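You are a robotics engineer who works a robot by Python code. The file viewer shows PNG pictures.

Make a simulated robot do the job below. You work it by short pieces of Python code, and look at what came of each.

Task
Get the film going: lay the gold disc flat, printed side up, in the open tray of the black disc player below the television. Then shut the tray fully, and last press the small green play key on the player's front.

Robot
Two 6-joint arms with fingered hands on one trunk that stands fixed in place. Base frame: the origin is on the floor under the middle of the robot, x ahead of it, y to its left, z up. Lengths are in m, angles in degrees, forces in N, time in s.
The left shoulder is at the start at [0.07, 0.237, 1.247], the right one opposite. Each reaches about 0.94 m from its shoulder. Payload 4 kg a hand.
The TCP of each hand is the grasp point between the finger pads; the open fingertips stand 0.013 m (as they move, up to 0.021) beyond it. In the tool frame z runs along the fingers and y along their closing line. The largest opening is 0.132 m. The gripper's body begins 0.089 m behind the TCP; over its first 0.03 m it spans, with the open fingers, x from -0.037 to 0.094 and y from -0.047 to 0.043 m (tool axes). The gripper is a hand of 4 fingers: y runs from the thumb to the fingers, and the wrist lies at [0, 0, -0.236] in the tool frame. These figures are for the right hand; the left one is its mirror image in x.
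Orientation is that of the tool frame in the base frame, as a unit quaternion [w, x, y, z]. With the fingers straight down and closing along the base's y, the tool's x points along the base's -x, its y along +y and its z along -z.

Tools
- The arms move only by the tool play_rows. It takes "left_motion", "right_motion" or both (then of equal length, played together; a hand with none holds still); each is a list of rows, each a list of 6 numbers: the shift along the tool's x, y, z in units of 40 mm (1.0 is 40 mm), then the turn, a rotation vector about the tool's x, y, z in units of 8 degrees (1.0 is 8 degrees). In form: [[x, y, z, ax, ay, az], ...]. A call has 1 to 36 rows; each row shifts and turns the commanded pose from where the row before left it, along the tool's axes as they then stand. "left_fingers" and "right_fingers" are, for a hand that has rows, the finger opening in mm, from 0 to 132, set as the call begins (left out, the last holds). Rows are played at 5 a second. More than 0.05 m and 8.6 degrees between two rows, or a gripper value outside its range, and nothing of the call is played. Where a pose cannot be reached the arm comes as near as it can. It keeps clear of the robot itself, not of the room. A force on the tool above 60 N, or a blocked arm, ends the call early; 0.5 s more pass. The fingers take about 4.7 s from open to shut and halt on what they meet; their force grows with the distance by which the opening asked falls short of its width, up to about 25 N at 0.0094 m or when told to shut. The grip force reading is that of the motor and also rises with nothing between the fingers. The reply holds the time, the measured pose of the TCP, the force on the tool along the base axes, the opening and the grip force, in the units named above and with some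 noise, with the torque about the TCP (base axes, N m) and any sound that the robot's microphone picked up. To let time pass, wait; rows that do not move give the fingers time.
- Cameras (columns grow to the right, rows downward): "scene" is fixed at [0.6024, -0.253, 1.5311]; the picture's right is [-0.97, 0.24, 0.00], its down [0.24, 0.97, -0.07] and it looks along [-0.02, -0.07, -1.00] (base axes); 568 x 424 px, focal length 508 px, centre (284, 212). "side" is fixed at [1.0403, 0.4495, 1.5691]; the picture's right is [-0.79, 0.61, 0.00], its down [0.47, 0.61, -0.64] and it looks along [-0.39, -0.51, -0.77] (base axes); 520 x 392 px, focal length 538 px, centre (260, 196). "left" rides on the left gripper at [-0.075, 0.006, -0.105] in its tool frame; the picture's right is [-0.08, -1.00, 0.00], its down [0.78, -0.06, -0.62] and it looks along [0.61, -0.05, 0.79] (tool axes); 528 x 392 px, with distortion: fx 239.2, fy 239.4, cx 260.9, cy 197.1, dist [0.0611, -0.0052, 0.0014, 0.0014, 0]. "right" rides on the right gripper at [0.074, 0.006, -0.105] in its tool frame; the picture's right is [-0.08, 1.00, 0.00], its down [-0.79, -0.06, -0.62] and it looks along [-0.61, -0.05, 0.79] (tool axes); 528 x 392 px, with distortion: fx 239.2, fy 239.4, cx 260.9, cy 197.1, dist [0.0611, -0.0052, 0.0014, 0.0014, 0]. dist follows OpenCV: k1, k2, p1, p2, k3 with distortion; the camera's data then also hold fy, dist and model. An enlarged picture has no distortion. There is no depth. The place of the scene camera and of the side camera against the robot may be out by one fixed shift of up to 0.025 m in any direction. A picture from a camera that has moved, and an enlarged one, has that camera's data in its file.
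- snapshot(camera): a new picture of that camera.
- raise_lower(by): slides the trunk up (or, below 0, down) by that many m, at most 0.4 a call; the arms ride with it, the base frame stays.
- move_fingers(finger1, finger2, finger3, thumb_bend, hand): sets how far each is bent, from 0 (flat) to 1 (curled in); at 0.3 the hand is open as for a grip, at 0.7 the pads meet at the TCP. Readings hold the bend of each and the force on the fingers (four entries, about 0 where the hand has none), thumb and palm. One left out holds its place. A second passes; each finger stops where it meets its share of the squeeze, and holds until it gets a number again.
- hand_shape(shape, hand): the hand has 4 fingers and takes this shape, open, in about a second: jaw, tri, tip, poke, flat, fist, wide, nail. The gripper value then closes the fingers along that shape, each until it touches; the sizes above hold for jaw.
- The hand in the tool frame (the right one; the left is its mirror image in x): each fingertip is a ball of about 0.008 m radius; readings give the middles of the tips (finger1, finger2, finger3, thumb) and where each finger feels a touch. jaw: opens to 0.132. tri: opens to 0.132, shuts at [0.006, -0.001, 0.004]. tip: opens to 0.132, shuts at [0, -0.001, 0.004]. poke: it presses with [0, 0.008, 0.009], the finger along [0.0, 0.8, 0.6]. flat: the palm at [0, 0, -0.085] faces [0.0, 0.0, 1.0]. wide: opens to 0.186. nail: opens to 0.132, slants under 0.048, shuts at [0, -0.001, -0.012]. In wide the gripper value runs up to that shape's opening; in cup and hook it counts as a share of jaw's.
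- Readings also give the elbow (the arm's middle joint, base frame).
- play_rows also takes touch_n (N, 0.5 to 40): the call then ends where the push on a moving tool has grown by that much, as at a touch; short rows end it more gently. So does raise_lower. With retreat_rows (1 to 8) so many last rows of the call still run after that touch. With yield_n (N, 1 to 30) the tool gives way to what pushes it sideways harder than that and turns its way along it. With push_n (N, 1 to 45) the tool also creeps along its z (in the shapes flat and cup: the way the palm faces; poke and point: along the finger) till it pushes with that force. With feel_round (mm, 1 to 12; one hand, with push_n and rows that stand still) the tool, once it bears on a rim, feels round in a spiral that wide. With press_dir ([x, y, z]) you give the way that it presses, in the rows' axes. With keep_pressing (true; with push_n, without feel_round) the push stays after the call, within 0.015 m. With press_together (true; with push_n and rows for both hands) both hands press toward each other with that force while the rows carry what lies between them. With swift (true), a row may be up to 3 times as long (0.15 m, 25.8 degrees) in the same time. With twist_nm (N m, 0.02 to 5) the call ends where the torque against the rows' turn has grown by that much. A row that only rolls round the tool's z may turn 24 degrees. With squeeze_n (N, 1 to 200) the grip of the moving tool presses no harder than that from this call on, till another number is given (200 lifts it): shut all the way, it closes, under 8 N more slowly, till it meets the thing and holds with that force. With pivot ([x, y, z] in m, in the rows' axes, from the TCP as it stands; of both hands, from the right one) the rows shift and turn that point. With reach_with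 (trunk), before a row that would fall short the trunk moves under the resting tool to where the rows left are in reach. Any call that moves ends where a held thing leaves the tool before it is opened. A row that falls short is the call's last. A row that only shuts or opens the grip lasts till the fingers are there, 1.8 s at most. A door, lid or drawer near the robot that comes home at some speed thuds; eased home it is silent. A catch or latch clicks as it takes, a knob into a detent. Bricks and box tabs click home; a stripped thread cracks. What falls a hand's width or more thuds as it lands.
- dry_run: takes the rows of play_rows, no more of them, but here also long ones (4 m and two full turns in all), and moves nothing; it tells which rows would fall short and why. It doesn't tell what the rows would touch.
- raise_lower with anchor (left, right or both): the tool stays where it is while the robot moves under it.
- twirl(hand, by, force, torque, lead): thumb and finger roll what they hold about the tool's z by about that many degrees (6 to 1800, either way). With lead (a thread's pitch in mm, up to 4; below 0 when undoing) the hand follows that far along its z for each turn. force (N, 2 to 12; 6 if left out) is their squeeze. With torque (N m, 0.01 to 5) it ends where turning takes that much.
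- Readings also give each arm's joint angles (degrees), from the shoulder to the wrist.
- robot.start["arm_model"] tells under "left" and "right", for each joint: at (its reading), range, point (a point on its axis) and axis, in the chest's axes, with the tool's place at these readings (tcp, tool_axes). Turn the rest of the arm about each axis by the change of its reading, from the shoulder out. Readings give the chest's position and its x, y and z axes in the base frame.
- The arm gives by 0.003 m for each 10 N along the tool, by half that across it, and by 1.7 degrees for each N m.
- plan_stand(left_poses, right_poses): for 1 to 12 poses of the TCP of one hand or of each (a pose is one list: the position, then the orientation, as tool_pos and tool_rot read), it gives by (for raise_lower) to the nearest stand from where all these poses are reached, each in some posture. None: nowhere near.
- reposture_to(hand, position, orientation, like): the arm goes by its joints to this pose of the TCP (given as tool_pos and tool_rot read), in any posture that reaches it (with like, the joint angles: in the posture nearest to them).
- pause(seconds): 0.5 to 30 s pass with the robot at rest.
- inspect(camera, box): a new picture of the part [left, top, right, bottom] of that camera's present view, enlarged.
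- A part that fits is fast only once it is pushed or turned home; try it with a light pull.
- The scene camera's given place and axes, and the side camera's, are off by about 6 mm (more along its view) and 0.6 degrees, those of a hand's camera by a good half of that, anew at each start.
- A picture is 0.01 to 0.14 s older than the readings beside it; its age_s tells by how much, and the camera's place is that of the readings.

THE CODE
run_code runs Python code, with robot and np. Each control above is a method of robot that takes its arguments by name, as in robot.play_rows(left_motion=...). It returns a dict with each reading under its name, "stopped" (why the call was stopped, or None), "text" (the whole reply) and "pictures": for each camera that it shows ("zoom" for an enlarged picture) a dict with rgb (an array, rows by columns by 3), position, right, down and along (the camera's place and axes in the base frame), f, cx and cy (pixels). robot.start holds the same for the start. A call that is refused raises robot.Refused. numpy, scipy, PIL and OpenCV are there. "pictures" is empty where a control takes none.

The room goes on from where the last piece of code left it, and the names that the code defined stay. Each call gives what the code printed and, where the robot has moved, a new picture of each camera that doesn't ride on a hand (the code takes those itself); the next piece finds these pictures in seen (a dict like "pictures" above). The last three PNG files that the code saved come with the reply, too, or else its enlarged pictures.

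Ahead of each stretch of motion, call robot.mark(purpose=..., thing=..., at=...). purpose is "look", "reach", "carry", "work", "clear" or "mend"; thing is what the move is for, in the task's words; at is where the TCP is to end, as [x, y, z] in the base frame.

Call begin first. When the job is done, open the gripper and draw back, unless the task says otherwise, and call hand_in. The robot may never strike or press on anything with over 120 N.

Request:
begin()

```text
The code runs in /workdir/runs/start0.
time: 0.0
left_tool_pos: [0.5797, 0.2357, 0.7615]
left_tool_rot: [0.0, 0.0, 1.0, 0.0]
left_wrist_force: [0.0, -0.5, -0.2]
left_wrist_torque: [0.0, 0.02, -0.04]
left_opening: 0.1318
left_grip_force: 0.1
left_shape: jaw
left_bend: [0.3, 0.3, 0.3, 0.3]
left_finger forces: [0.0, 0.1, 0.1, 0.1, 0.0, 0.0]
left_fingertips: [[-0.023, 0.074, 0.0045], [0.0, 0.0747, 0.005], [0.024, 0.0736, 0.0046], [-0.0004, -0.0762, 0.0042]]
left_joint angles: [23.6, 0.0, 0.0, 82.8, 0.0, -106.4, 90.0]
left_elbow: [0.2428, 0.2371, 0.9297]
right_tool_pos: [0.3375, -0.499, 0.7617]
right_tool_rot: [0.0, 0.0, 1.0, 0.001]
right_wrist_force: [0.5, -0.4, -0.3]
right_wrist_torque: [0.02, -0.01, 0.03]
right_opening: 0.1322
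right_grip_force: 0.1
right_shape: jaw
right_bend: [0.3, 0.3, 0.3, 0.3]
right_finger forces: [0.0, 0.1, 0.1, 0.0, 0.1, 0.1]
right_fingertips: [[0.0232, 0.0741, 0.0049], [-0.0003, 0.0748, 0.0052], [-0.0222, 0.0742, 0.0045], [0.0003, -0.0757, 0.0038]]
right_joint angles: [-35.6, 79.8, 0.0, 110.6, 67.1, -60.4, -66.6]
right_elbow: [0.0593, -0.5891, 1.177]
trunk travel left (down, up): [-0.73, 0.21]
chest position: [0.001, 0.0004, 1.2468]
chest axes: [[1.0, 0.0001, -0.0003], [-0.0001, 1.0, 0.0001], [0.0003, -0.0001, 1.0]]
at 0 s; pictures: scene, side
```

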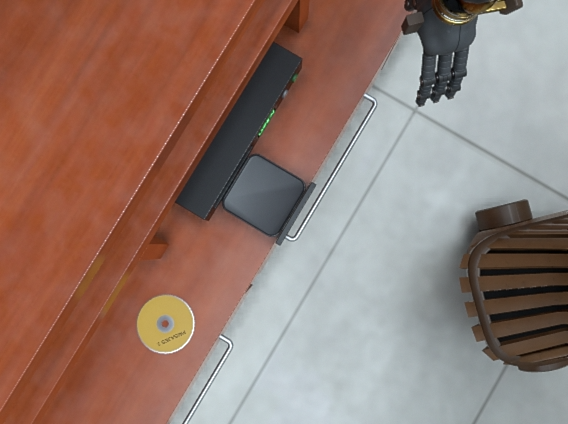

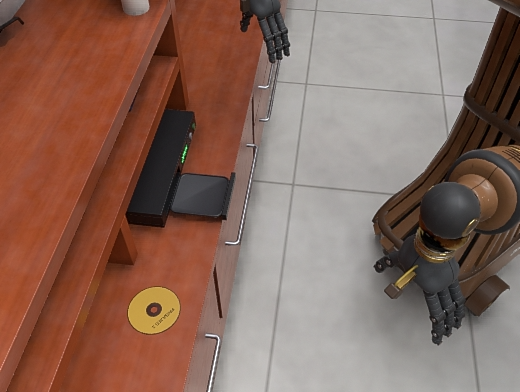

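```python
from PIL import Image
import json
print(robot.start.keys())
print(robot.start['arm_model'])
for k,v in robot.start['pictures'].items():
    print(k,{a:b for a,b in v.items() if a!='rgb'})
def save(p,name,scale=1):
    im=Image.fromarray(p['rgb'])
    if scale!=1: im=im.resize((int(im.width*scale),int(im.height*scale)),Image.LANCZOS)
    im.save(name)
Z={}
def insp(cam,box,name):
    r=robot.inspect(camera=cam,box=box)
    p=r['pictures']['zoom']; Z[name]=p
    save(p,name+'.png')
    print(name,p['rgb'].shape,{a:b for a,b in p.items() if a!='rgb'})
    return p
insp('scene',[115,285,215,360],'sc_disc')
insp('scene',[190,130,350,250],'sc_tray')
insp('scene',[230,40,350,150],'sc_front')
```

```text
dict_keys(['stopped', 'text', 'time', 'left_tool_pos', 'left_tool_rot', 'left_wrist_force', 'left_wrist_torque', 'left_opening', 'left_grip_force', 'left_shape', 'left_bend', 'left_finger forces', 'left_fingertips', 'left_joint angles', 'left_elbow', 'right_tool_pos', 'right_tool_rot', 'right_wrist_force', 'right_wrist_torque', 'right_opening', 'right_grip_force', 'right_shape', 'right_bend', 'right_finger forces', 'right_fingertips', 'right_joint angles', 'right_elbow', 'trunk travel left (down, up)', 'chest position', 'chest axes', 'pictures', 'arm_model'])
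{'left': {'at': [23.61, 0.0, 0.0, 82.78, 0.0, -106.4, 90.0], 'range': [[-66.0, 170.0], [-23.0, 147.0], [0.0, 0.0], [2.0, 144.0], [-164.0, 164.0], [-115.0, 115.0], [-172.0, 172.0]], 'point': [[0.0697, 0.1639, 0.0003], [0.0697, 0.2368, 0.0003], [0.1128, 0.2368, -0.0983], [0.242, 0.2368, -0.3156], [0.3556, 0.2368, -0.3147], [0.5785, 0.2368, -0.2491], [0.5785, 0.2368, -0.3041]], 'axis': [[0.0, -1.0, 0.0001], [0.9162, 0.0, 0.4008], [0.0, 0.0, 0.0], [0.0, -1.0, 0.0], [-0.9593, 0.0, -0.2825], [0.0, -1.0, 0.0], [-0.0002, 0.0, 1.0]], 'slides': [False, False, False, False, False, False, False], 'tcp': [0.5785, 0.2368, -0.4854], 'tool_axes': [[-1.0, 0.0, -0.0002], [0.0, 1.0, 0.0], [0.0002, 0.0, -1.0]]}, 'right': {'at': [-35.58, 79.81, 0.0, 110.6, 67.05, -60.4, -66.57], 'range': [[-66.0, 170.0], [-23.0, 147.0], [0.0, 0.0], [2.0, 144.0], [-164.0, 164.0], [-115.0, 115.0], [-172.0, 172.0]], 'point': [[0.0697, -0.1637, 0.0003], [0.0697, -0.2366, 0.0003], [0.0586, -0.3424, -0.0152], [0.0582, -0.5894, -0.0695], [0.1513, -0.5803, -0.134], [0.3366, -0.4999, -0.2487], [0.3366, -0.4999, -0.3037]], 'axis': [[0.0, -1.0, 0.0001], [-0.8135, 0.0, 0.5816], [0.0, 0.0, 0.0], [0.5724, -0.1769, 0.8007], [0.7977, 0.3463, -0.4938], [0.398, -0.9174, -0.0003], [0.0, 0.0003, -1.0]], 'slides': [False, False, False, False, False, False, False], 'tcp': [0.3366, -0.4998, -0.4851], 'tool_axes': [[-1.0, -0.0005, 0.0], [-0.0005, 1.0, 0.0003], [0.0, 0.0003, -1.0]]}}
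scene {'position': array([ 0.6024, -0.253 ,  1.5311]), 'right': array([-0.9713,  0.238 ,  0.    ]), 'down': array([ 0.2375,  0.969 , -0.0684]), 'along': array([-0.0163, -0.0664, -0.9977]), 'f': 507.5, 'cx': 284.0, 'cy': 212.0, 'age_s': 0.045}
right {'position': array([ 0.2625, -0.4939,  0.8662]), 'right': array([7.820e-02, 9.969e-01, 9.000e-04]), 'down': array([ 0.7852, -0.062 ,  0.6161]), 'along': array([ 0.6143, -0.0476, -0.7877]), 'f': 239.2, 'cx': 260.9, 'cy': 197.1, 'fy': 239.4, 'dist': array([ 0.0611, -0.0052,  0.0014,  0.0014,  0.    ]), 'model': 'radial', 'age_s': 0.034}
left {'position': array([0.6539, 0.2418, 0.8651]), 'right': array([ 0.0785, -0.9969,  0.    ]), 'down': array([-0.785 , -0.0618,  0.6165]), 'along': array([-0.6145, -0.0484, -0.7873]), 'f': 239.2, 'cx': 260.9, 'cy': 197.1, 'fy': 239.4, 'dist': array([ 0.0611, -0.0052,  0.0014,  0.0014,  0.    ]), 'model': 'radial', 'age_s': 0.036}
side {'position': array([1.0403, 0.4495, 1.5691]), 'right': array([-0.7949,  0.6067,  0.    ]), 'down': array([ 0.465 ,  0.6092, -0.6424]), 'along': array([-0.3897, -0.5106, -0.7664]), 'f': 538.5, 'cx': 260.0, 'cy': 196.0, 'age_s': 0.029}
sc_disc (424, 568, 3) {'position': array([ 0.6024, -0.253 ,  1.5311]), 'right': array([-0.9713,  0.238 ,  0.    ]), 'down': array([ 0.2375,  0.969 , -0.0684]), 'along': array([-0.0163, -0.0664, -0.9977]), 'f': 2868.9, 'cx': 956.7, 'cy': -412.7, 'age_s': 0.045}
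sc_tray (424, 568, 3) {'position': array([ 0.6024, -0.253 ,  1.5311]), 'right': array([-0.9713,  0.238 ,  0.    ]), 'down': array([ 0.2375,  0.969 , -0.0684]), 'along': array([-0.0163, -0.0664, -0.9977]), 'f': 1793.0, 'cx': 333.5, 'cy': 289.7, 'age_s': 0.045}
sc_front (424, 568, 3) {'position': array([ 0.6024, -0.253 ,  1.5311]), 'right': array([-0.9713,  0.238 ,  0.    ]), 'down': array([ 0.2375,  0.969 , -0.0684]), 'along': array([-0.0163, -0.0664, -0.9977]), 'f': 1956.0, 'cx': 260.9, 'cy': 663.0, 'age_s': 0.045}
at 0 s; pictures: sc_disc.png, sc_tray.png, sc_front.png
```

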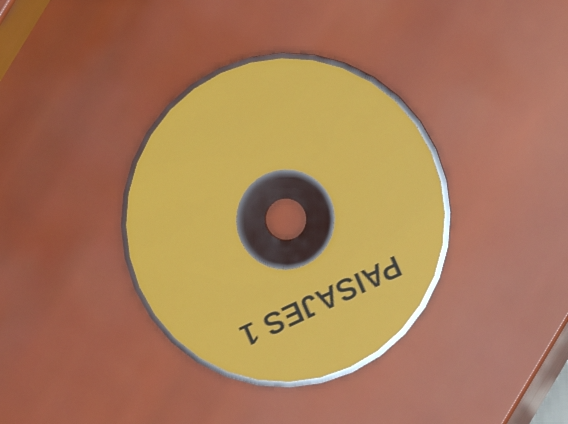

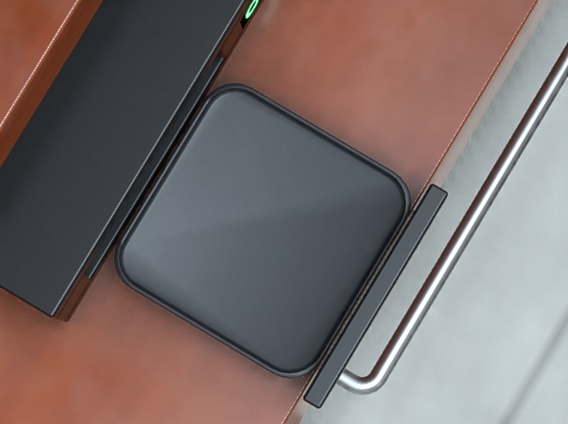

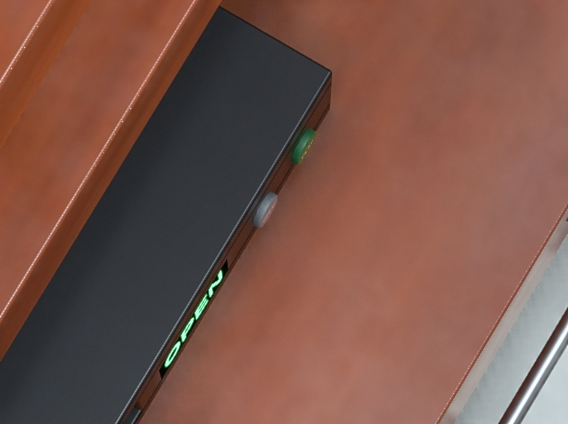

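```python
insp('side',[110,275,200,345],'sd_disc')
insp('side',[145,155,255,238],'sd_tray')
insp('side',[145,100,235,170],'sd_front')
```

```text
sd_disc (392, 520, 3) {'position': array([1.0403, 0.4495, 1.5691]), 'right': array([-0.7949,  0.6067,  0.    ]), 'down': array([ 0.465 ,  0.6092, -0.6424]), 'along': array([-0.3897, -0.5106, -0.7664]), 'f': 3015.6, 'cx': 848.0, 'cy': -442.4, 'age_s': 0.029}
sd_tray (392, 520, 3) {'position': array([1.0403, 0.4495, 1.5691]), 'right': array([-0.7949,  0.6067,  0.    ]), 'down': array([ 0.465 ,  0.6092, -0.6424]), 'along': array([-0.3897, -0.5106, -0.7664]), 'f': 2543.3, 'cx': 543.4, 'cy': 193.6, 'age_s': 0.029}
sd_front (392, 520, 3) {'position': array([1.0403, 0.4495, 1.5691]), 'right': array([-0.7949,  0.6067,  0.    ]), 'down': array([ 0.465 ,  0.6092, -0.6424]), 'along': array([-0.3897, -0.5106, -0.7664]), 'f': 3015.6, 'cx': 652.0, 'cy': 537.6, 'age_s': 0.029}
at 0 s; pictures: sd_disc.png, sd_tray.png, sd_front.png
```

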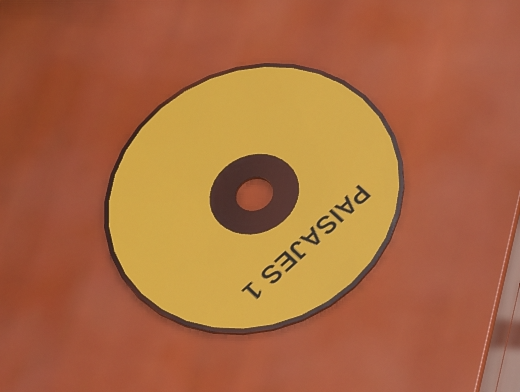

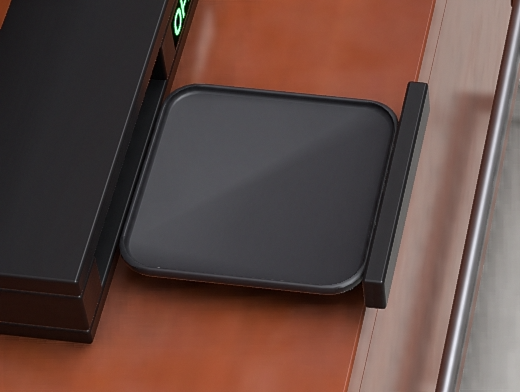

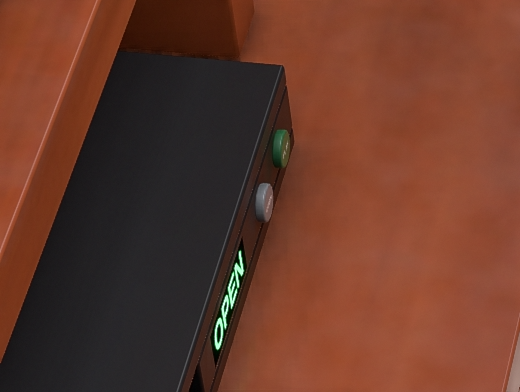

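```python
save(robot.start['pictures']['left'],'l.png',2)
save(robot.start['pictures']['right'],'r.png',2)
save(robot.start['pictures']['side'],'s.png',2)
```

```text
at 0 s; pictures: l.png, r.png, s.png
```

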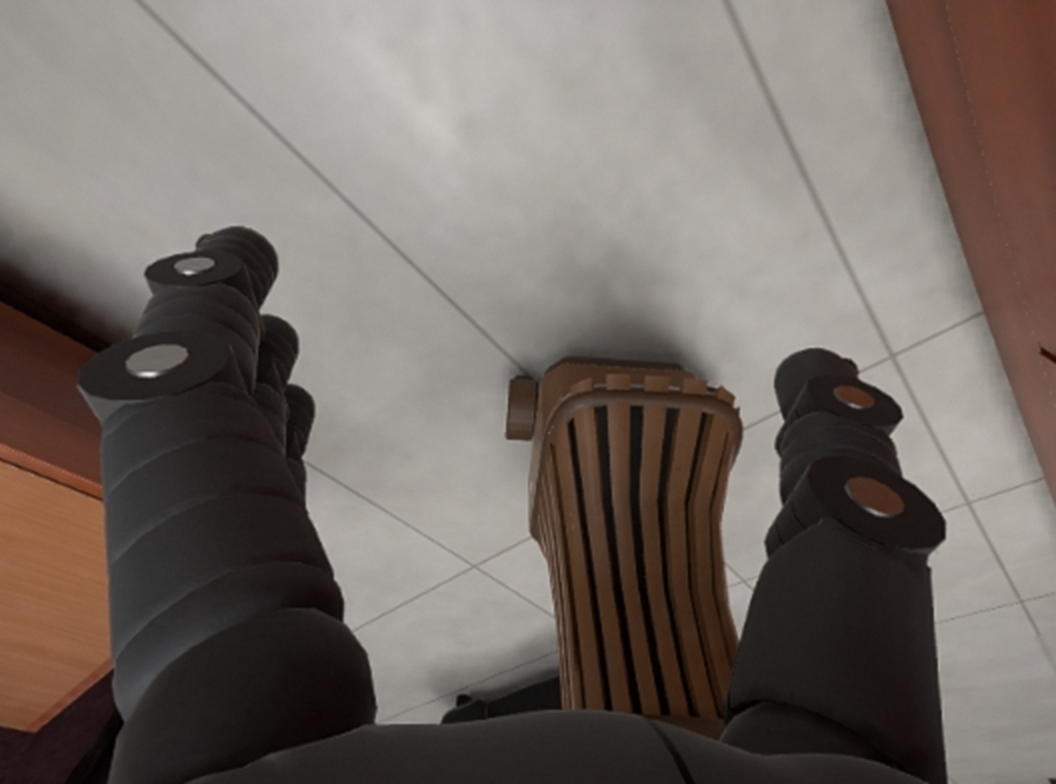

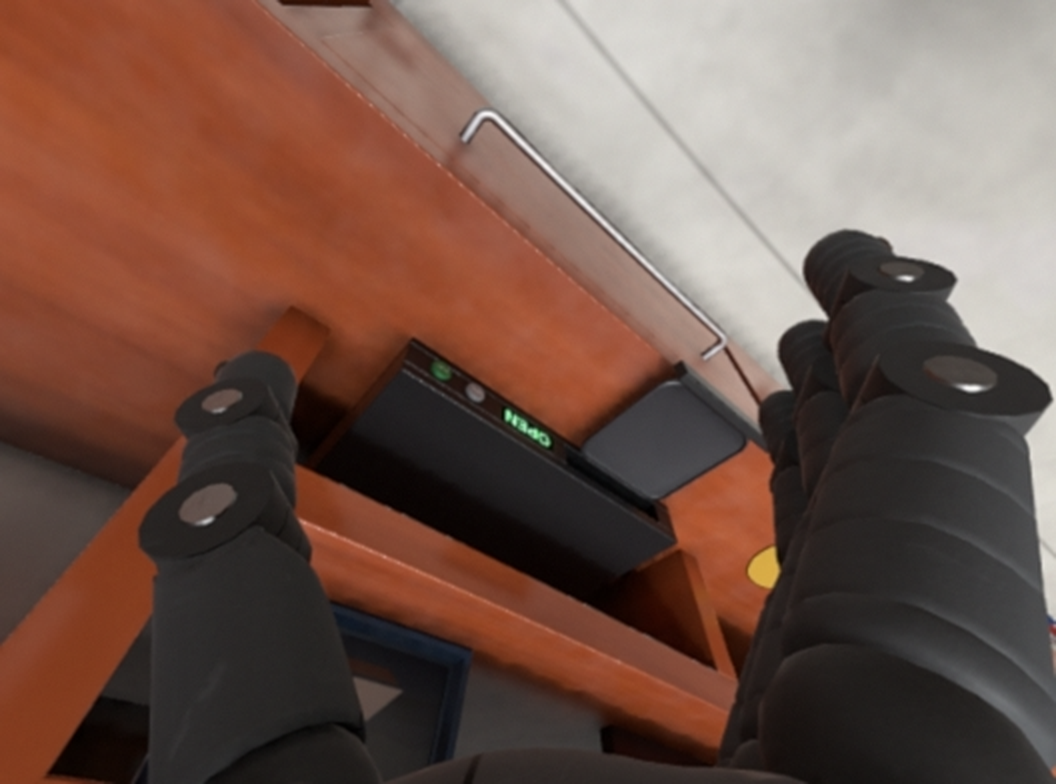

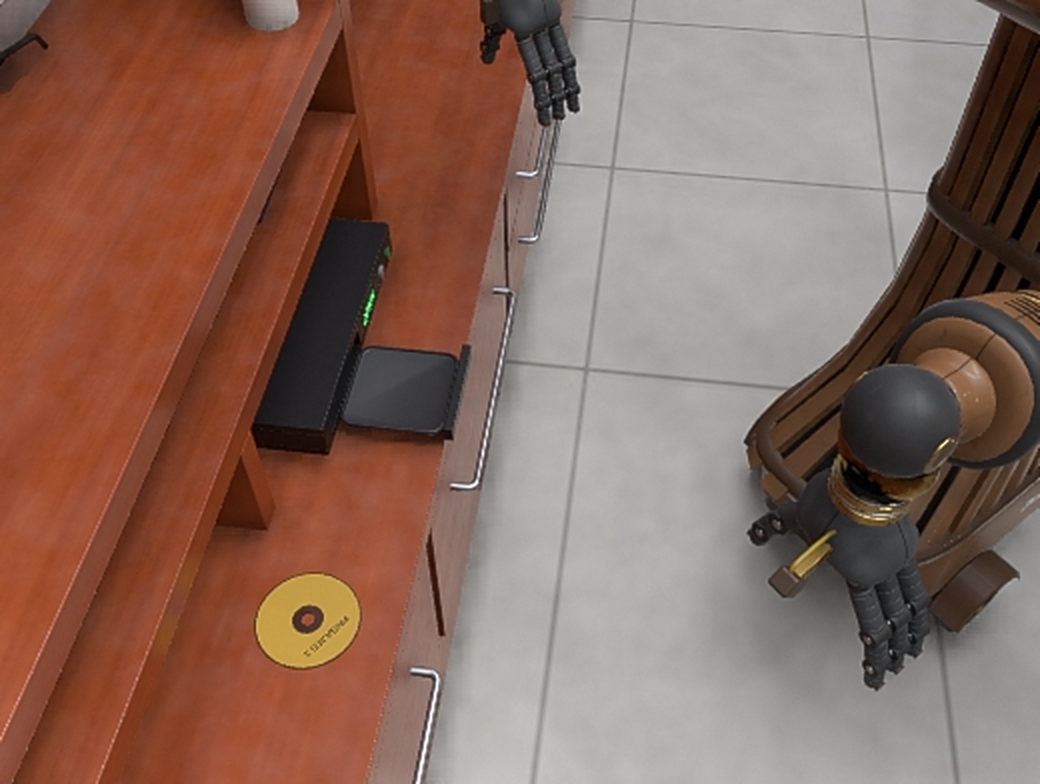

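```python
import cv2
def ray(p,u,v):
    if 'dist' in p and p.get('dist') is not None:
        K=np.array([[p['f'],0,p['cx']],[0,p.get('fy',p['f']),p['cy']],[0,0,1]])
        x,y=cv2.undistortPoints(np.array([[[u,v]]],float),K,np.array(p['dist'],float)).ravel()
    else:
        x=(u-p['cx'])/p['f']; y=(v-p['cy'])/p.get('fy',p['f'])
    d=np.array(p['right'])*x+np.array(p['down'])*y+np.array(p['along'])
    return np.array(p['position'],float),d/np.linalg.norm(d)
def tri(*obs):
    A=np.zeros((3,3));b=np.zeros(3);rs=[ray(*o) for o in obs]
    for o,d in rs:
        M=np.eye(3)-np.outer(d,d);A+=M;b+=M@o
    X=np.linalg.solve(A,b)
    return X,[float(np.linalg.norm(np.cross(X-o,d))) for o,d in rs]
def onz(p,u,v,z):
    o,d=ray(p,u,v); return o+d*(z-o[2])/d[2]
def proj(p,X):
    d=np.array(X)-p['position']; x=d@p['right'];y=d@p['down'];z=d@p['along']
    if 'dist' in p and p.get('dist') is not None:
        K=np.array([[p['f'],0,p['cx']],[0,p.get('fy',p['f']),p['cy']],[0,0,1]])
        return cv2.projectPoints(np.array([[x,y,z]],float),np.zeros(3),np.zeros(3),K,np.array(p['dist'],float))[0].ravel()
    return np.array([p['cx']+p['f']*x/z,p['cy']+p.get('fy',p['f'])*y/z])
np.set_printoptions(precision=4,suppress=True)
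print('disc',tri((Z['sc_disc'],286,219),(Z['sd_disc'],254.5,194)))
print('green',tri((Z['sc_front'],308,148),(Z['sd_front'],285,149)))
print('grey',tri((Z['sc_front'],269,211),(Z['sd_front'],267,203)))
print('player corner R top',tri((Z['sc_front'],331,71),(Z['sd_front'],283,66)))
print('player corner L top',tri((Z['sc_tray'],53,317),(Z['sd_tray'],80,281)))
print('player corner L bot',tri((Z['sc_tray'],68,321),(Z['sd_tray'],92,343)))
print('tray front R outer top',tri((Z['sc_tray'],447,192),(Z['sd_tray'],426,83)))
print('tray front R inner top',tri((Z['sc_tray'],432,184),(Z['sd_tray'],409,82)))
print('tray front L outer top',tri((Z['sc_tray'],319,408),(Z['sd_tray'],383,282)))
print('tray front L inner top',tri((Z['sc_tray'],304,399),(Z['sd_tray'],364,280)))
insp('right',[270,170,390,260],'r_tray')
insp('right',[190,160,290,235],'r_front')
insp('right',[330,245,430,320],'r_disc')
```

```text
disc (array([ 0.8765, -0.1579,  0.4763]), [0.00012140829332356535, 0.00012140829332313175])
green (array([ 0.4937, -0.5819,  0.5069]), [0.0021772655036925775, 0.0021772655036926374])
grey (array([ 0.5224, -0.5538,  0.5066]), [0.0018680020928409263, 0.0018680020928411806])
player corner R top (array([ 0.4745, -0.6101,  0.5333]), [0.0027473629792439235, 0.0027473629792440064])
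player corner L top (array([ 0.7404, -0.3411,  0.5319]), [0.0015460437921700015, 0.00154604379216975])
player corner L bot (array([ 0.7405, -0.3419,  0.4774]), [0.0008840881887487201, 0.0008840881887488977])
tray front R outer top (array([ 0.5083, -0.3588,  0.5139]), [0.0015090262329993914, 0.0015090262329992183])
tray front R inner top (array([ 0.5154, -0.3652,  0.5138]), [0.0015537509980954034, 0.001553750998095367])
tray front L outer top (array([ 0.6088, -0.2568,  0.5143]), [0.0011522494454326996, 0.0011522494454328867])
tray front L inner top (array([ 0.6159, -0.2639,  0.5144]), [0.0010393556683726058, 0.0010393556683725958])
r_tray (393, 528, 3) {'position': array([ 0.2625, -0.4939,  0.8662]), 'right': array([0.0782, 0.9969, 0.0009]), 'down': array([ 0.7852, -0.062 ,  0.6161]), 'along': array([ 0.6143, -0.0476, -0.7877]), 'f': 1048.8, 'cx': -33.5, 'cy': 118.6, 'age_s': 0.034}
r_front (393, 528, 3) {'position': array([ 0.2625, -0.4939,  0.8662]), 'right': array([0.0782, 0.9969, 0.0009]), 'down': array([ 0.7852, -0.062 ,  0.6161]), 'along': array([ 0.6143, -0.0476, -0.7877]), 'f': 1256.2, 'cx': 373.0, 'cy': 194.2, 'age_s': 0.034}
r_disc (393, 528, 3) {'position': array([ 0.2625, -0.4939,  0.8662]), 'right': array([0.0782, 0.9969, 0.0009]), 'down': array([ 0.7852, -0.062 ,  0.6161]), 'along': array([ 0.6143, -0.0476, -0.7877]), 'f': 1273.5, 'cx': -351.5, 'cy': -246.2, 'age_s': 0.034}
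at 0 s; pictures: r_tray.png, r_front.png, r_disc.png
```

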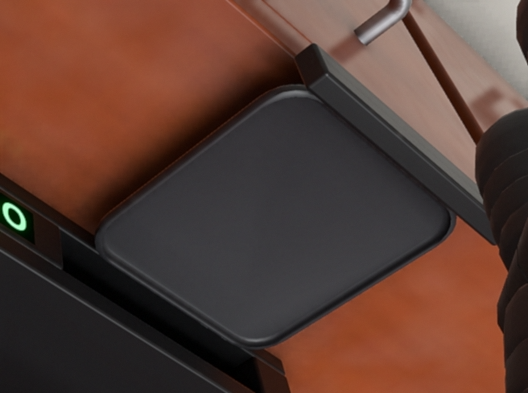

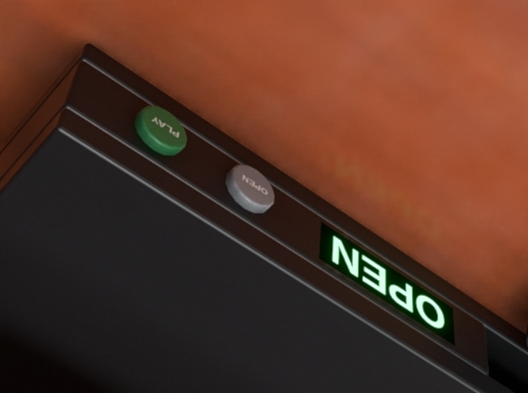

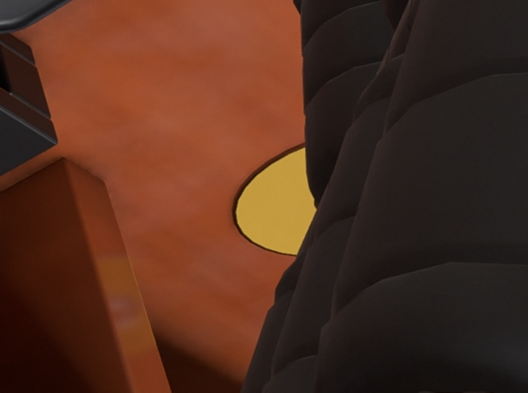

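```python
def insp(cam,box,name,scale=1,quiet=True):
    r=robot.inspect(camera=cam,box=box)
    p=r['pictures']['zoom']; Z[name]=p
    save(p,name+'.png',scale)
    if not quiet: print(name,p['rgb'].shape,{a:b for a,b in p.items() if a!='rgb'})
    else: print(name,p['rgb'].shape,p['f'])
    return p
insp('right',[362,268,402,298],'r_disc2',2)
insp('side',[120,284,188,336],'sd_disc2',2)
insp('left',[370,160,470,235],'l_thumb',2)
from scipy.spatial.transform import Rotation as Rot
def q2R(q): return Rot.from_quat([q[1],q[2],q[3],q[0]]).as_matrix()
def R2q(R):
    q=Rot.from_matrix(R).as_quat(); return [float(q[3]),float(q[0]),float(q[1]),float(q[2])]
def frame(z,y):
    z=np.array(z,float);z/=np.linalg.norm(z);y=np.array(y,float);y=y-z*(y@z);y/=np.linalg.norm(y)
    return np.column_stack([np.cross(y,z),y,z])
for t in (0,10,20,25,30,35,45):
    a=np.radians(t)
    R=frame([np.sin(a),0.1*np.sin(a),-np.cos(a)],[0,1,0])
    r=robot.plan_stand(right_poses=[[0.8765,-0.158,0.49]+R2q(R)])
    print(t,r['text'])
```

```text
r_disc2 (393, 528, 3) 3168.6
sd_disc2 (392, 520, 3) 4059.5
l_thumb (393, 528, 3) 1272.1
0 by: None
10 by: None
20 by: None
25 by: None
30 by: None
35 by: None
45 by: -0.6
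at 0 s; pictures: scene, side, r_disc2.png, sd_disc2.png, l_thumb.png
```

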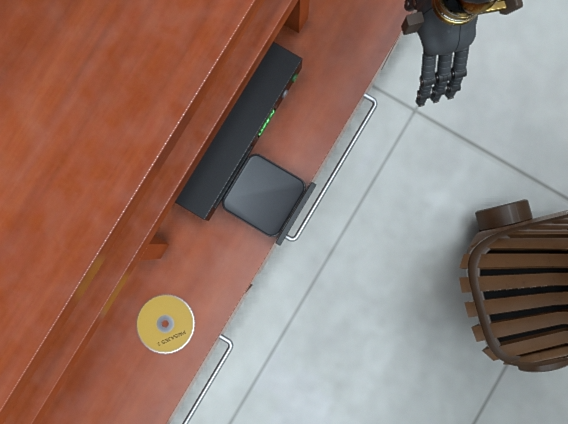

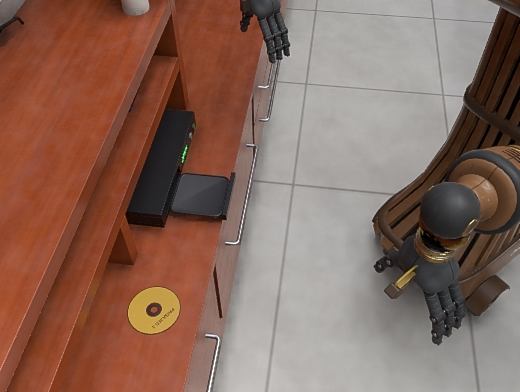

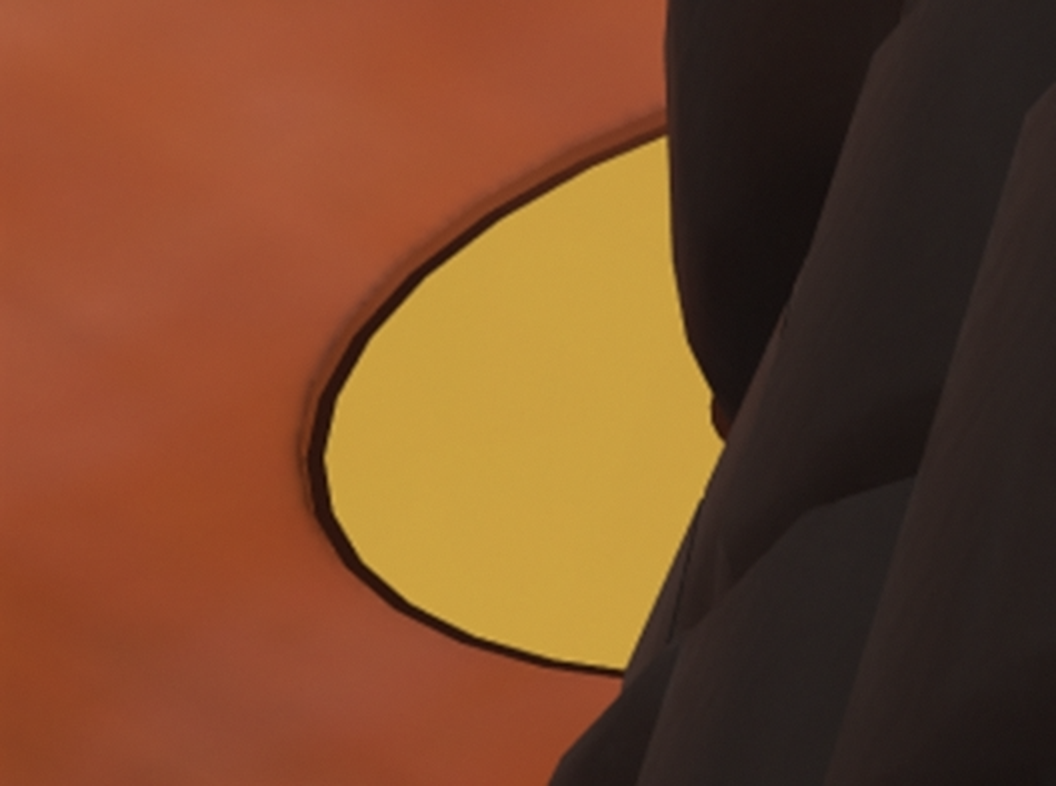

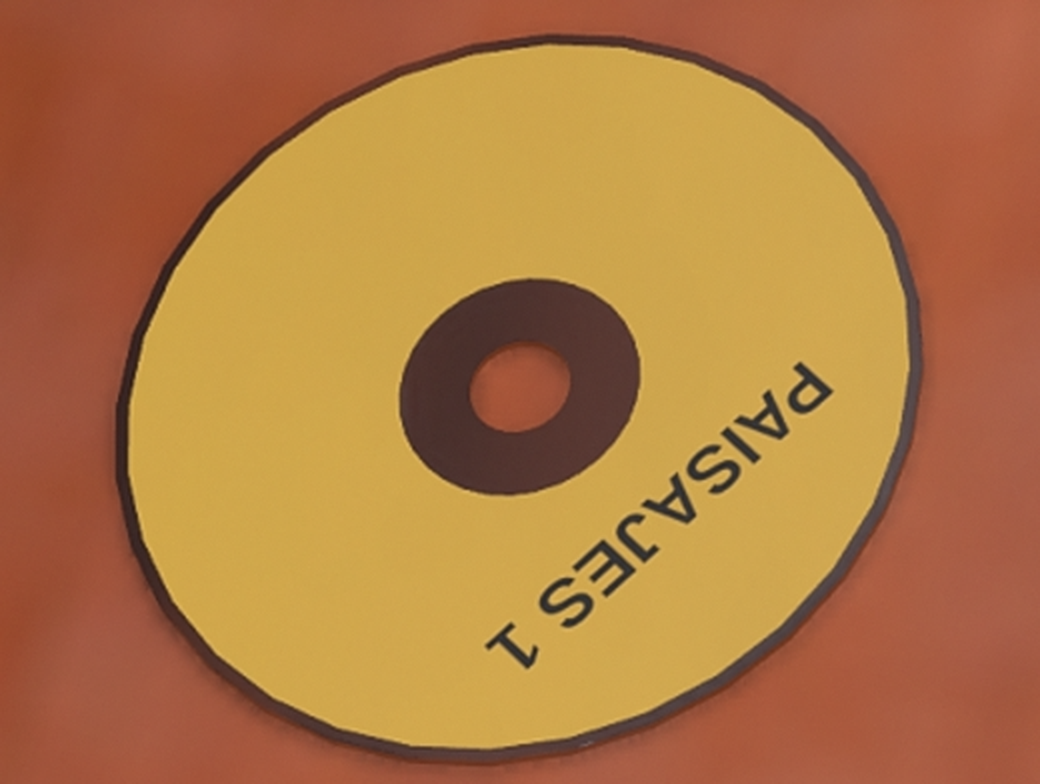

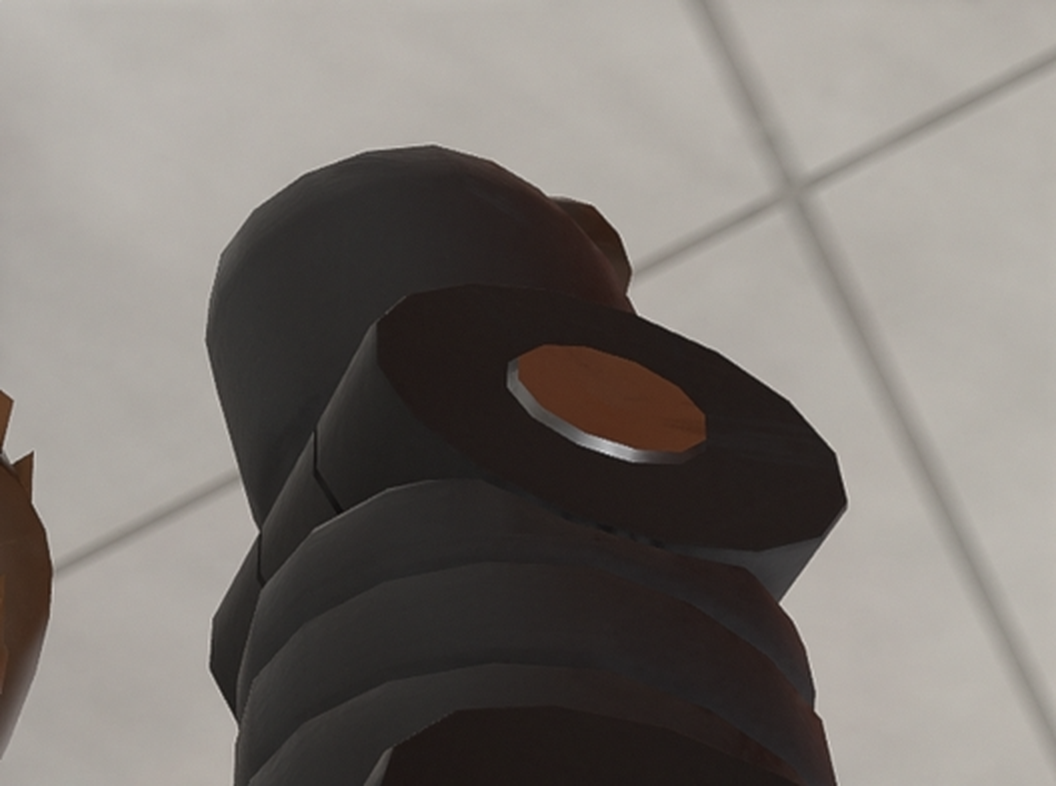

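```python
from PIL import ImageDraw
def tips(r,h):
    R=q2R(r[h+'_tool_rot']);p=np.array(r[h+'_tool_pos'])
    return np.array(r[h+'_fingertips'])@R.T+p
def overlay(p,pts,name,scale=2,rad=None,lines=None):
    im=Image.fromarray(p['rgb']);im=im.resize((im.width*scale,im.height*scale),Image.LANCZOS);d=ImageDraw.Draw(im)
    for X in pts:
        u,v=proj(p,X)*scale
        rr=3 if rad is None else rad*p['f']/((X-p['position'])@p['along'])*scale
        d.ellipse([u-rr,v-rr,u+rr,v+rr],outline=(0,255,255))
    for L in (lines or []):
        d.line([tuple(proj(p,X)*scale) for X in L],fill=(0,255,0))
    im.save(name)
S=robot.start
p=insp('scene',[385,10,505,115],'sc_rh');overlay(p,tips(S,'right'),'sc_rh.png',2,0.008);print([proj(p,X)*2 for X in tips(S,'right')])
p=insp('side',[225,5,315,72],'sd_rh');overlay(p,tips(S,'right'),'sd_rh.png',2,0.008);print([proj(p,X)*2 for X in tips(S,'right')])
p=insp('side',[360,245,490,355],'sd_lh');overlay(p,tips(S,'left'),'sd_lh.png',2,0.008);print([proj(p,X)*2 for X in tips(S,'left')])
```

```text
sc_rh (424, 568, 3) 2049.2
[array([509.6773, 685.2182]), array([392.0881, 717.711 ]), array([282.0646, 740.3263]), array([198.3884, -22.8947])]
sd_rh (392, 520, 3) 3111.4
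[array([618.9348, 607.5627]), array([535.8042, 649.9818]), array([453.7454, 683.4274]), array([130.3452, 327.4571])]
sd_lh (392, 520, 3) 1919.0
[array([512.0039, 685.6377]), array([582.1976, 631.2691]), array([648.7529, 568.0567]), array([111.416 , 179.6261])]
at 0 s; pictures: sc_rh.png, sd_rh.png, sd_lh.png
```

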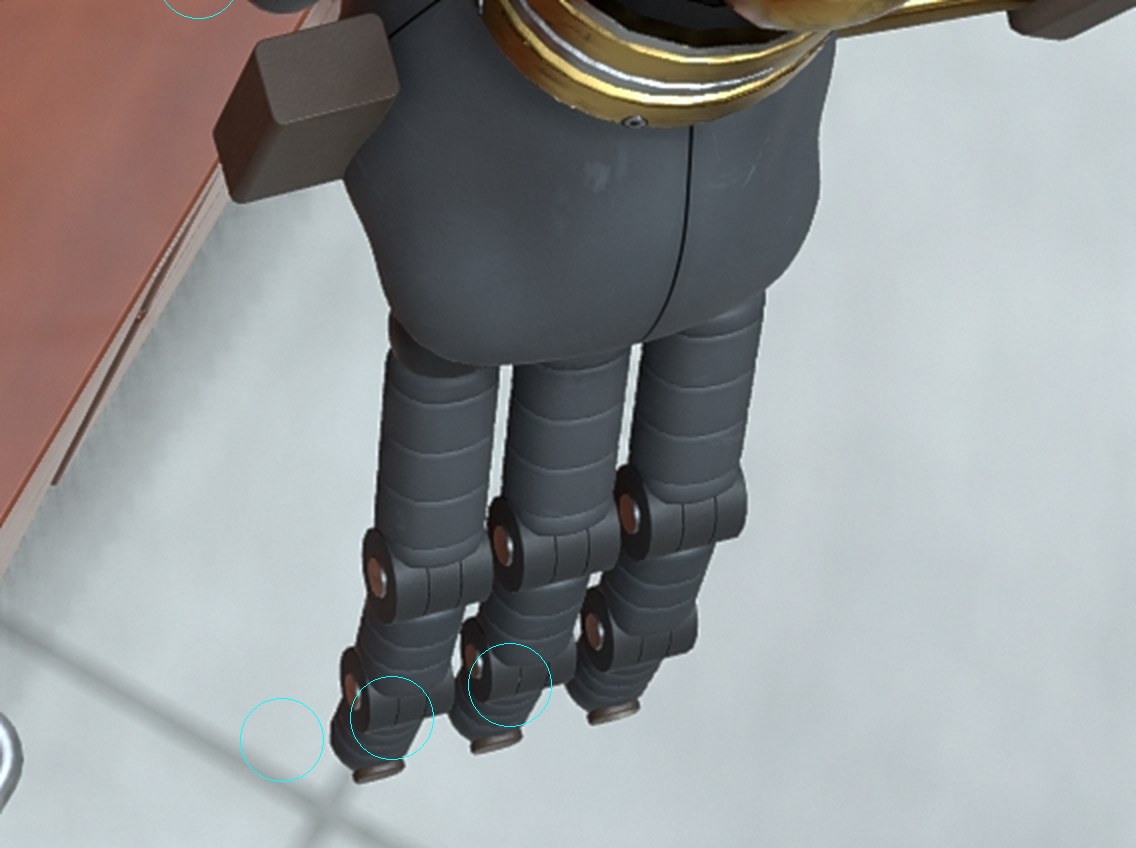

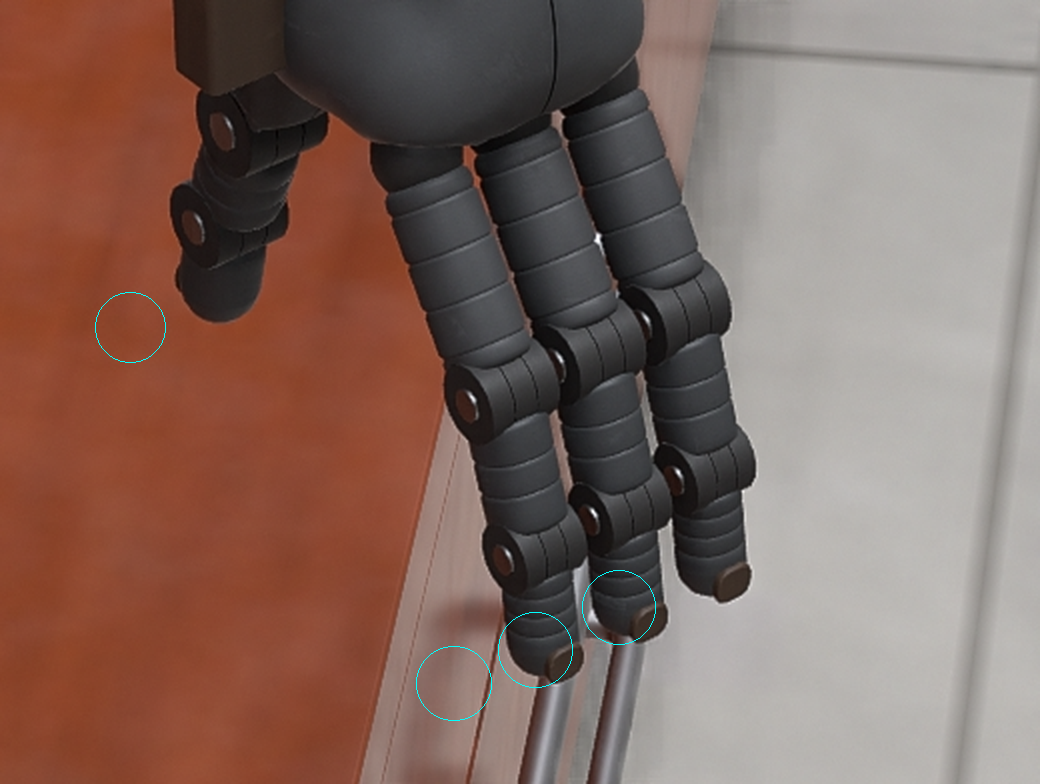

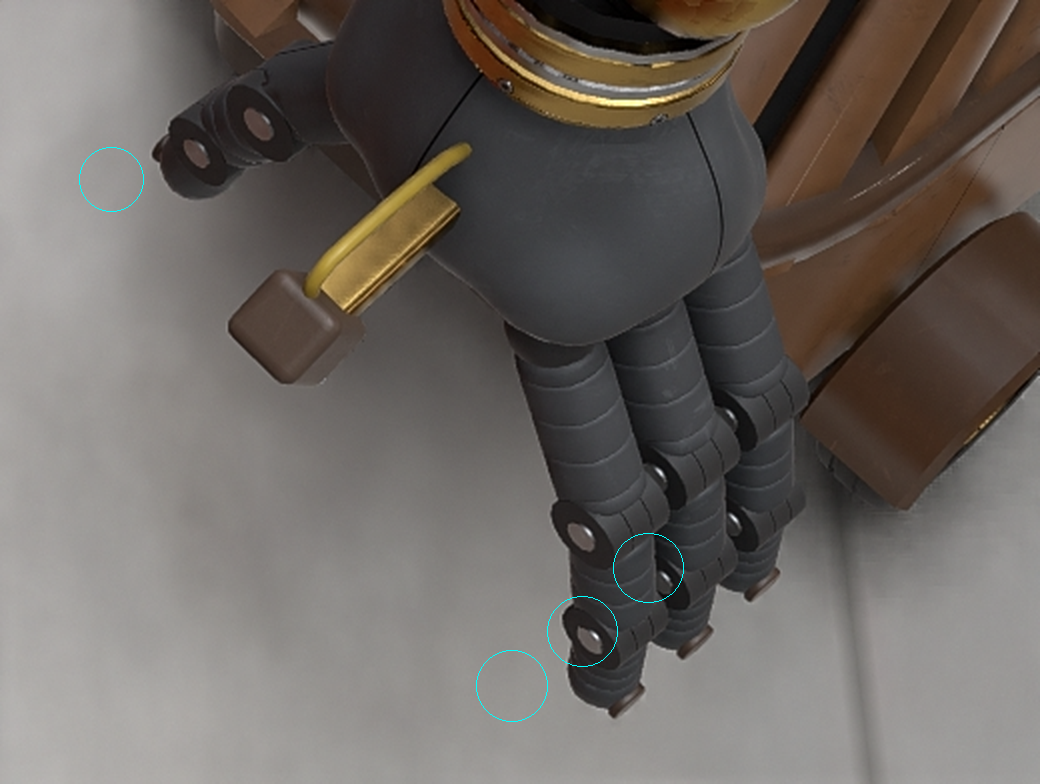

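```python
from scipy.optimize import least_squares
tr=tips(S,'right');tl=tips(S,'left')
known=[('scene','sc_rh',610/2,672/2,tr[0]),('scene','sc_rh',493/2,700/2,tr[1]),('scene','sc_rh',375/2,731/2,tr[2]),
('side','sd_rh',711/2,561/2,tr[0]),('side','sd_rh',627/2,601/2,tr[1]),('side','sd_rh',543/2,641/2,tr[2]),('side','sd_rh',221/2,281/2,tr[3]),
('side','sd_lh',606/2,675/2,tl[0]),('side','sd_lh',677/2,617/2,tl[1]),('side','sd_lh',745/2,559/2,tl[2]),('side','sd_lh',196/2,163/2,tl[3])]
feat={'disc':[('scene','sc_disc',286,219),('side','sd_disc',254.5,194)],
'green':[('scene','sc_front',308,148),('side','sd_front',285,149),('right','r_front',163,127)],
'grey':[('scene','sc_front',269,211),('side','sd_front',267,203),('right','r_front',252,185)],
'pRt':[('scene','sc_front',331,71),('side','sd_front',283,66),('right','r_front',60,131)],
'pLt':[('scene','sc_tray',53,317),('side','sd_tray',80,281),('right','r_disc',57,147)],
'pLb':[('scene','sc_tray',68,321),('side','sd_tray',92,343)],
'pRb':[('side','sd_front',294,146),('right','r_front',86,45)],
'tRo':[('scene','sc_tray',447,192),('side','sd_tray',426,83),('right','r_tray',327,72)],
'tRi':[('scene','sc_tray',432,184),('side','sd_tray',409,82),('right','r_tray',306,87)],
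'tLo':[('scene','sc_tray',319,408),('side','sd_tray',383,282)],
'tLi':[('scene','sc_tray',304,399),('side','sd_tray',364,280)]}
CAL=np.zeros(27)
def corr(cam,p,c=None):
    c=CAL if c is None else c
    i={'scene':3,'side':9,'right':15,'left':21}[cam]
    A=np.column_stack([p['right'],p['down'],p['along']])
    q=dict(p)
    q['position']=np.array(p['position'])+A@c[i:i+3]+(c[:3] if cam in('scene','side') else 0)
    A2=A@Rot.from_rotvec(c[i+3:i+6]).as_matrix()
    q['right'],q['down'],q['along']=A2.T
    return q
def bundle():
    global CAL,P
    names=list(feat)
    X0=np.array([tri(*[(Z[n],u,v) for c,n,u,v in feat[k]])[0] for k in names])
    sig=np.array([.015]*3+[.004,.004,.007,.007,.007,.007]*2+[.002,.002,.004,.004,.004,.004]*2)
    def res(x):
        c=x[:27];X=x[27:].reshape(-1,3);r=list(c/sig)
        for cam,n,u,v,Y in known:
            o,d=ray(corr(cam,Z[n],c),u,v);r+=list(np.cross(Y-o,d)/0.001)
        for k,Y in zip(names,X):
            for cam,n,u,v in feat[k]:
                o,d=ray(corr(cam,Z[n],c),u,v);r+=list(np.cross(Y-o,d)/0.0006)
        D=dict(zip(names,X))
        r+=[(D['pRt'][2]-D['pLt'][2])/.0005,(D['tRo'][2]-D['tLo'][2])/.0005,(D['green'][2]-D['grey'][2])/.0005,(D['pRb'][2]-D['pLb'][2])/.001]
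        return np.array(r)
    s=least_squares(res,np.r_[CAL,X0.ravel()],x_scale=0.01)
    CAL=s.x[:27];P=dict(zip(names,s.x[27:].reshape(-1,3)))
    print('cost',s.cost,len(s.fun));print(CAL)
    for k in names:print(k,P[k])
bundle()
```

```text
cost 14.850293965940068 148
[ 0.0088 -0.0107 -0.0078 -0.      0.0015  0.0034 -0.005  -0.0063  0.007
 -0.0015 -0.0016  0.0015 -0.0044 -0.0036  0.0009 -0.0002  0.0005  0.0023
  0.0022  0.0034 -0.0054 -0.     -0.      0.     -0.     -0.     -0.    ]
disc [ 0.8929 -0.1663  0.4733]
green [ 0.5113 -0.5863  0.5013]
grey [ 0.5397 -0.5585  0.5012]
pRt [ 0.4923 -0.6137  0.5281]
pLt [ 0.757  -0.3484  0.528 ]
pLb [ 0.7573 -0.3489  0.4731]
pRb [ 0.4922 -0.614   0.4731]
tRo [ 0.5265 -0.3639  0.5104]
tRi [ 0.5336 -0.3709  0.5098]
tLo [ 0.6264 -0.2637  0.5105]
tLi [ 0.6335 -0.2706  0.511 ]
at 0 s; pictures: none, as the robot has not moved
```

```python
U=P['pLt']-P['pRt'];U[2]=0;U/=np.linalg.norm(U);N=np.array([U[1],-U[0],0]);ZZ=np.array([0,0,1.])
def c_(X): X=np.array(X);return np.array([X@U,X@N,X[2]])
def b_(u,n,z): return u*U+n*N+z*ZZ
for k in P: print(k,c_(P[k]))
print('shoulders',c_([.07,.237,0]),c_([.07,-.237,0]))
p=insp('scene',[100,190,260,310],'sc_post',2)
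p=insp('side',[60,185,240,320],'sd_post',2)
p=insp('side',[120,0,270,125],'sd_post2',2)
```

```text
disc [0.5131 0.7494 0.4733]
green [-0.0537  0.7761  0.5013]
grey [-0.014   0.7765  0.5012]
pRt [-0.0865  0.7819  0.5281]
pLt [0.2882 0.7819 0.528 ]
pLb [0.2881 0.7824 0.4731]
pRb [-0.0868  0.7822  0.4731]
tRo [0.1144 0.6297 0.5104]
tRi [0.1145 0.6397 0.5098]
tLo [0.256  0.6296 0.5105]
tLi [0.2561 0.6395 0.511 ]
shoulders [ 0.2172 -0.1179  0.    ] [-0.1183  0.217   0.    ]
sc_post (424, 568, 3) 1793.0
sd_post (392, 520, 3) 1555.7
sd_post2 (392, 520, 3) 1688.8
at 0 s; pictures: sc_post.png, sd_post.png, sd_post2.png
```

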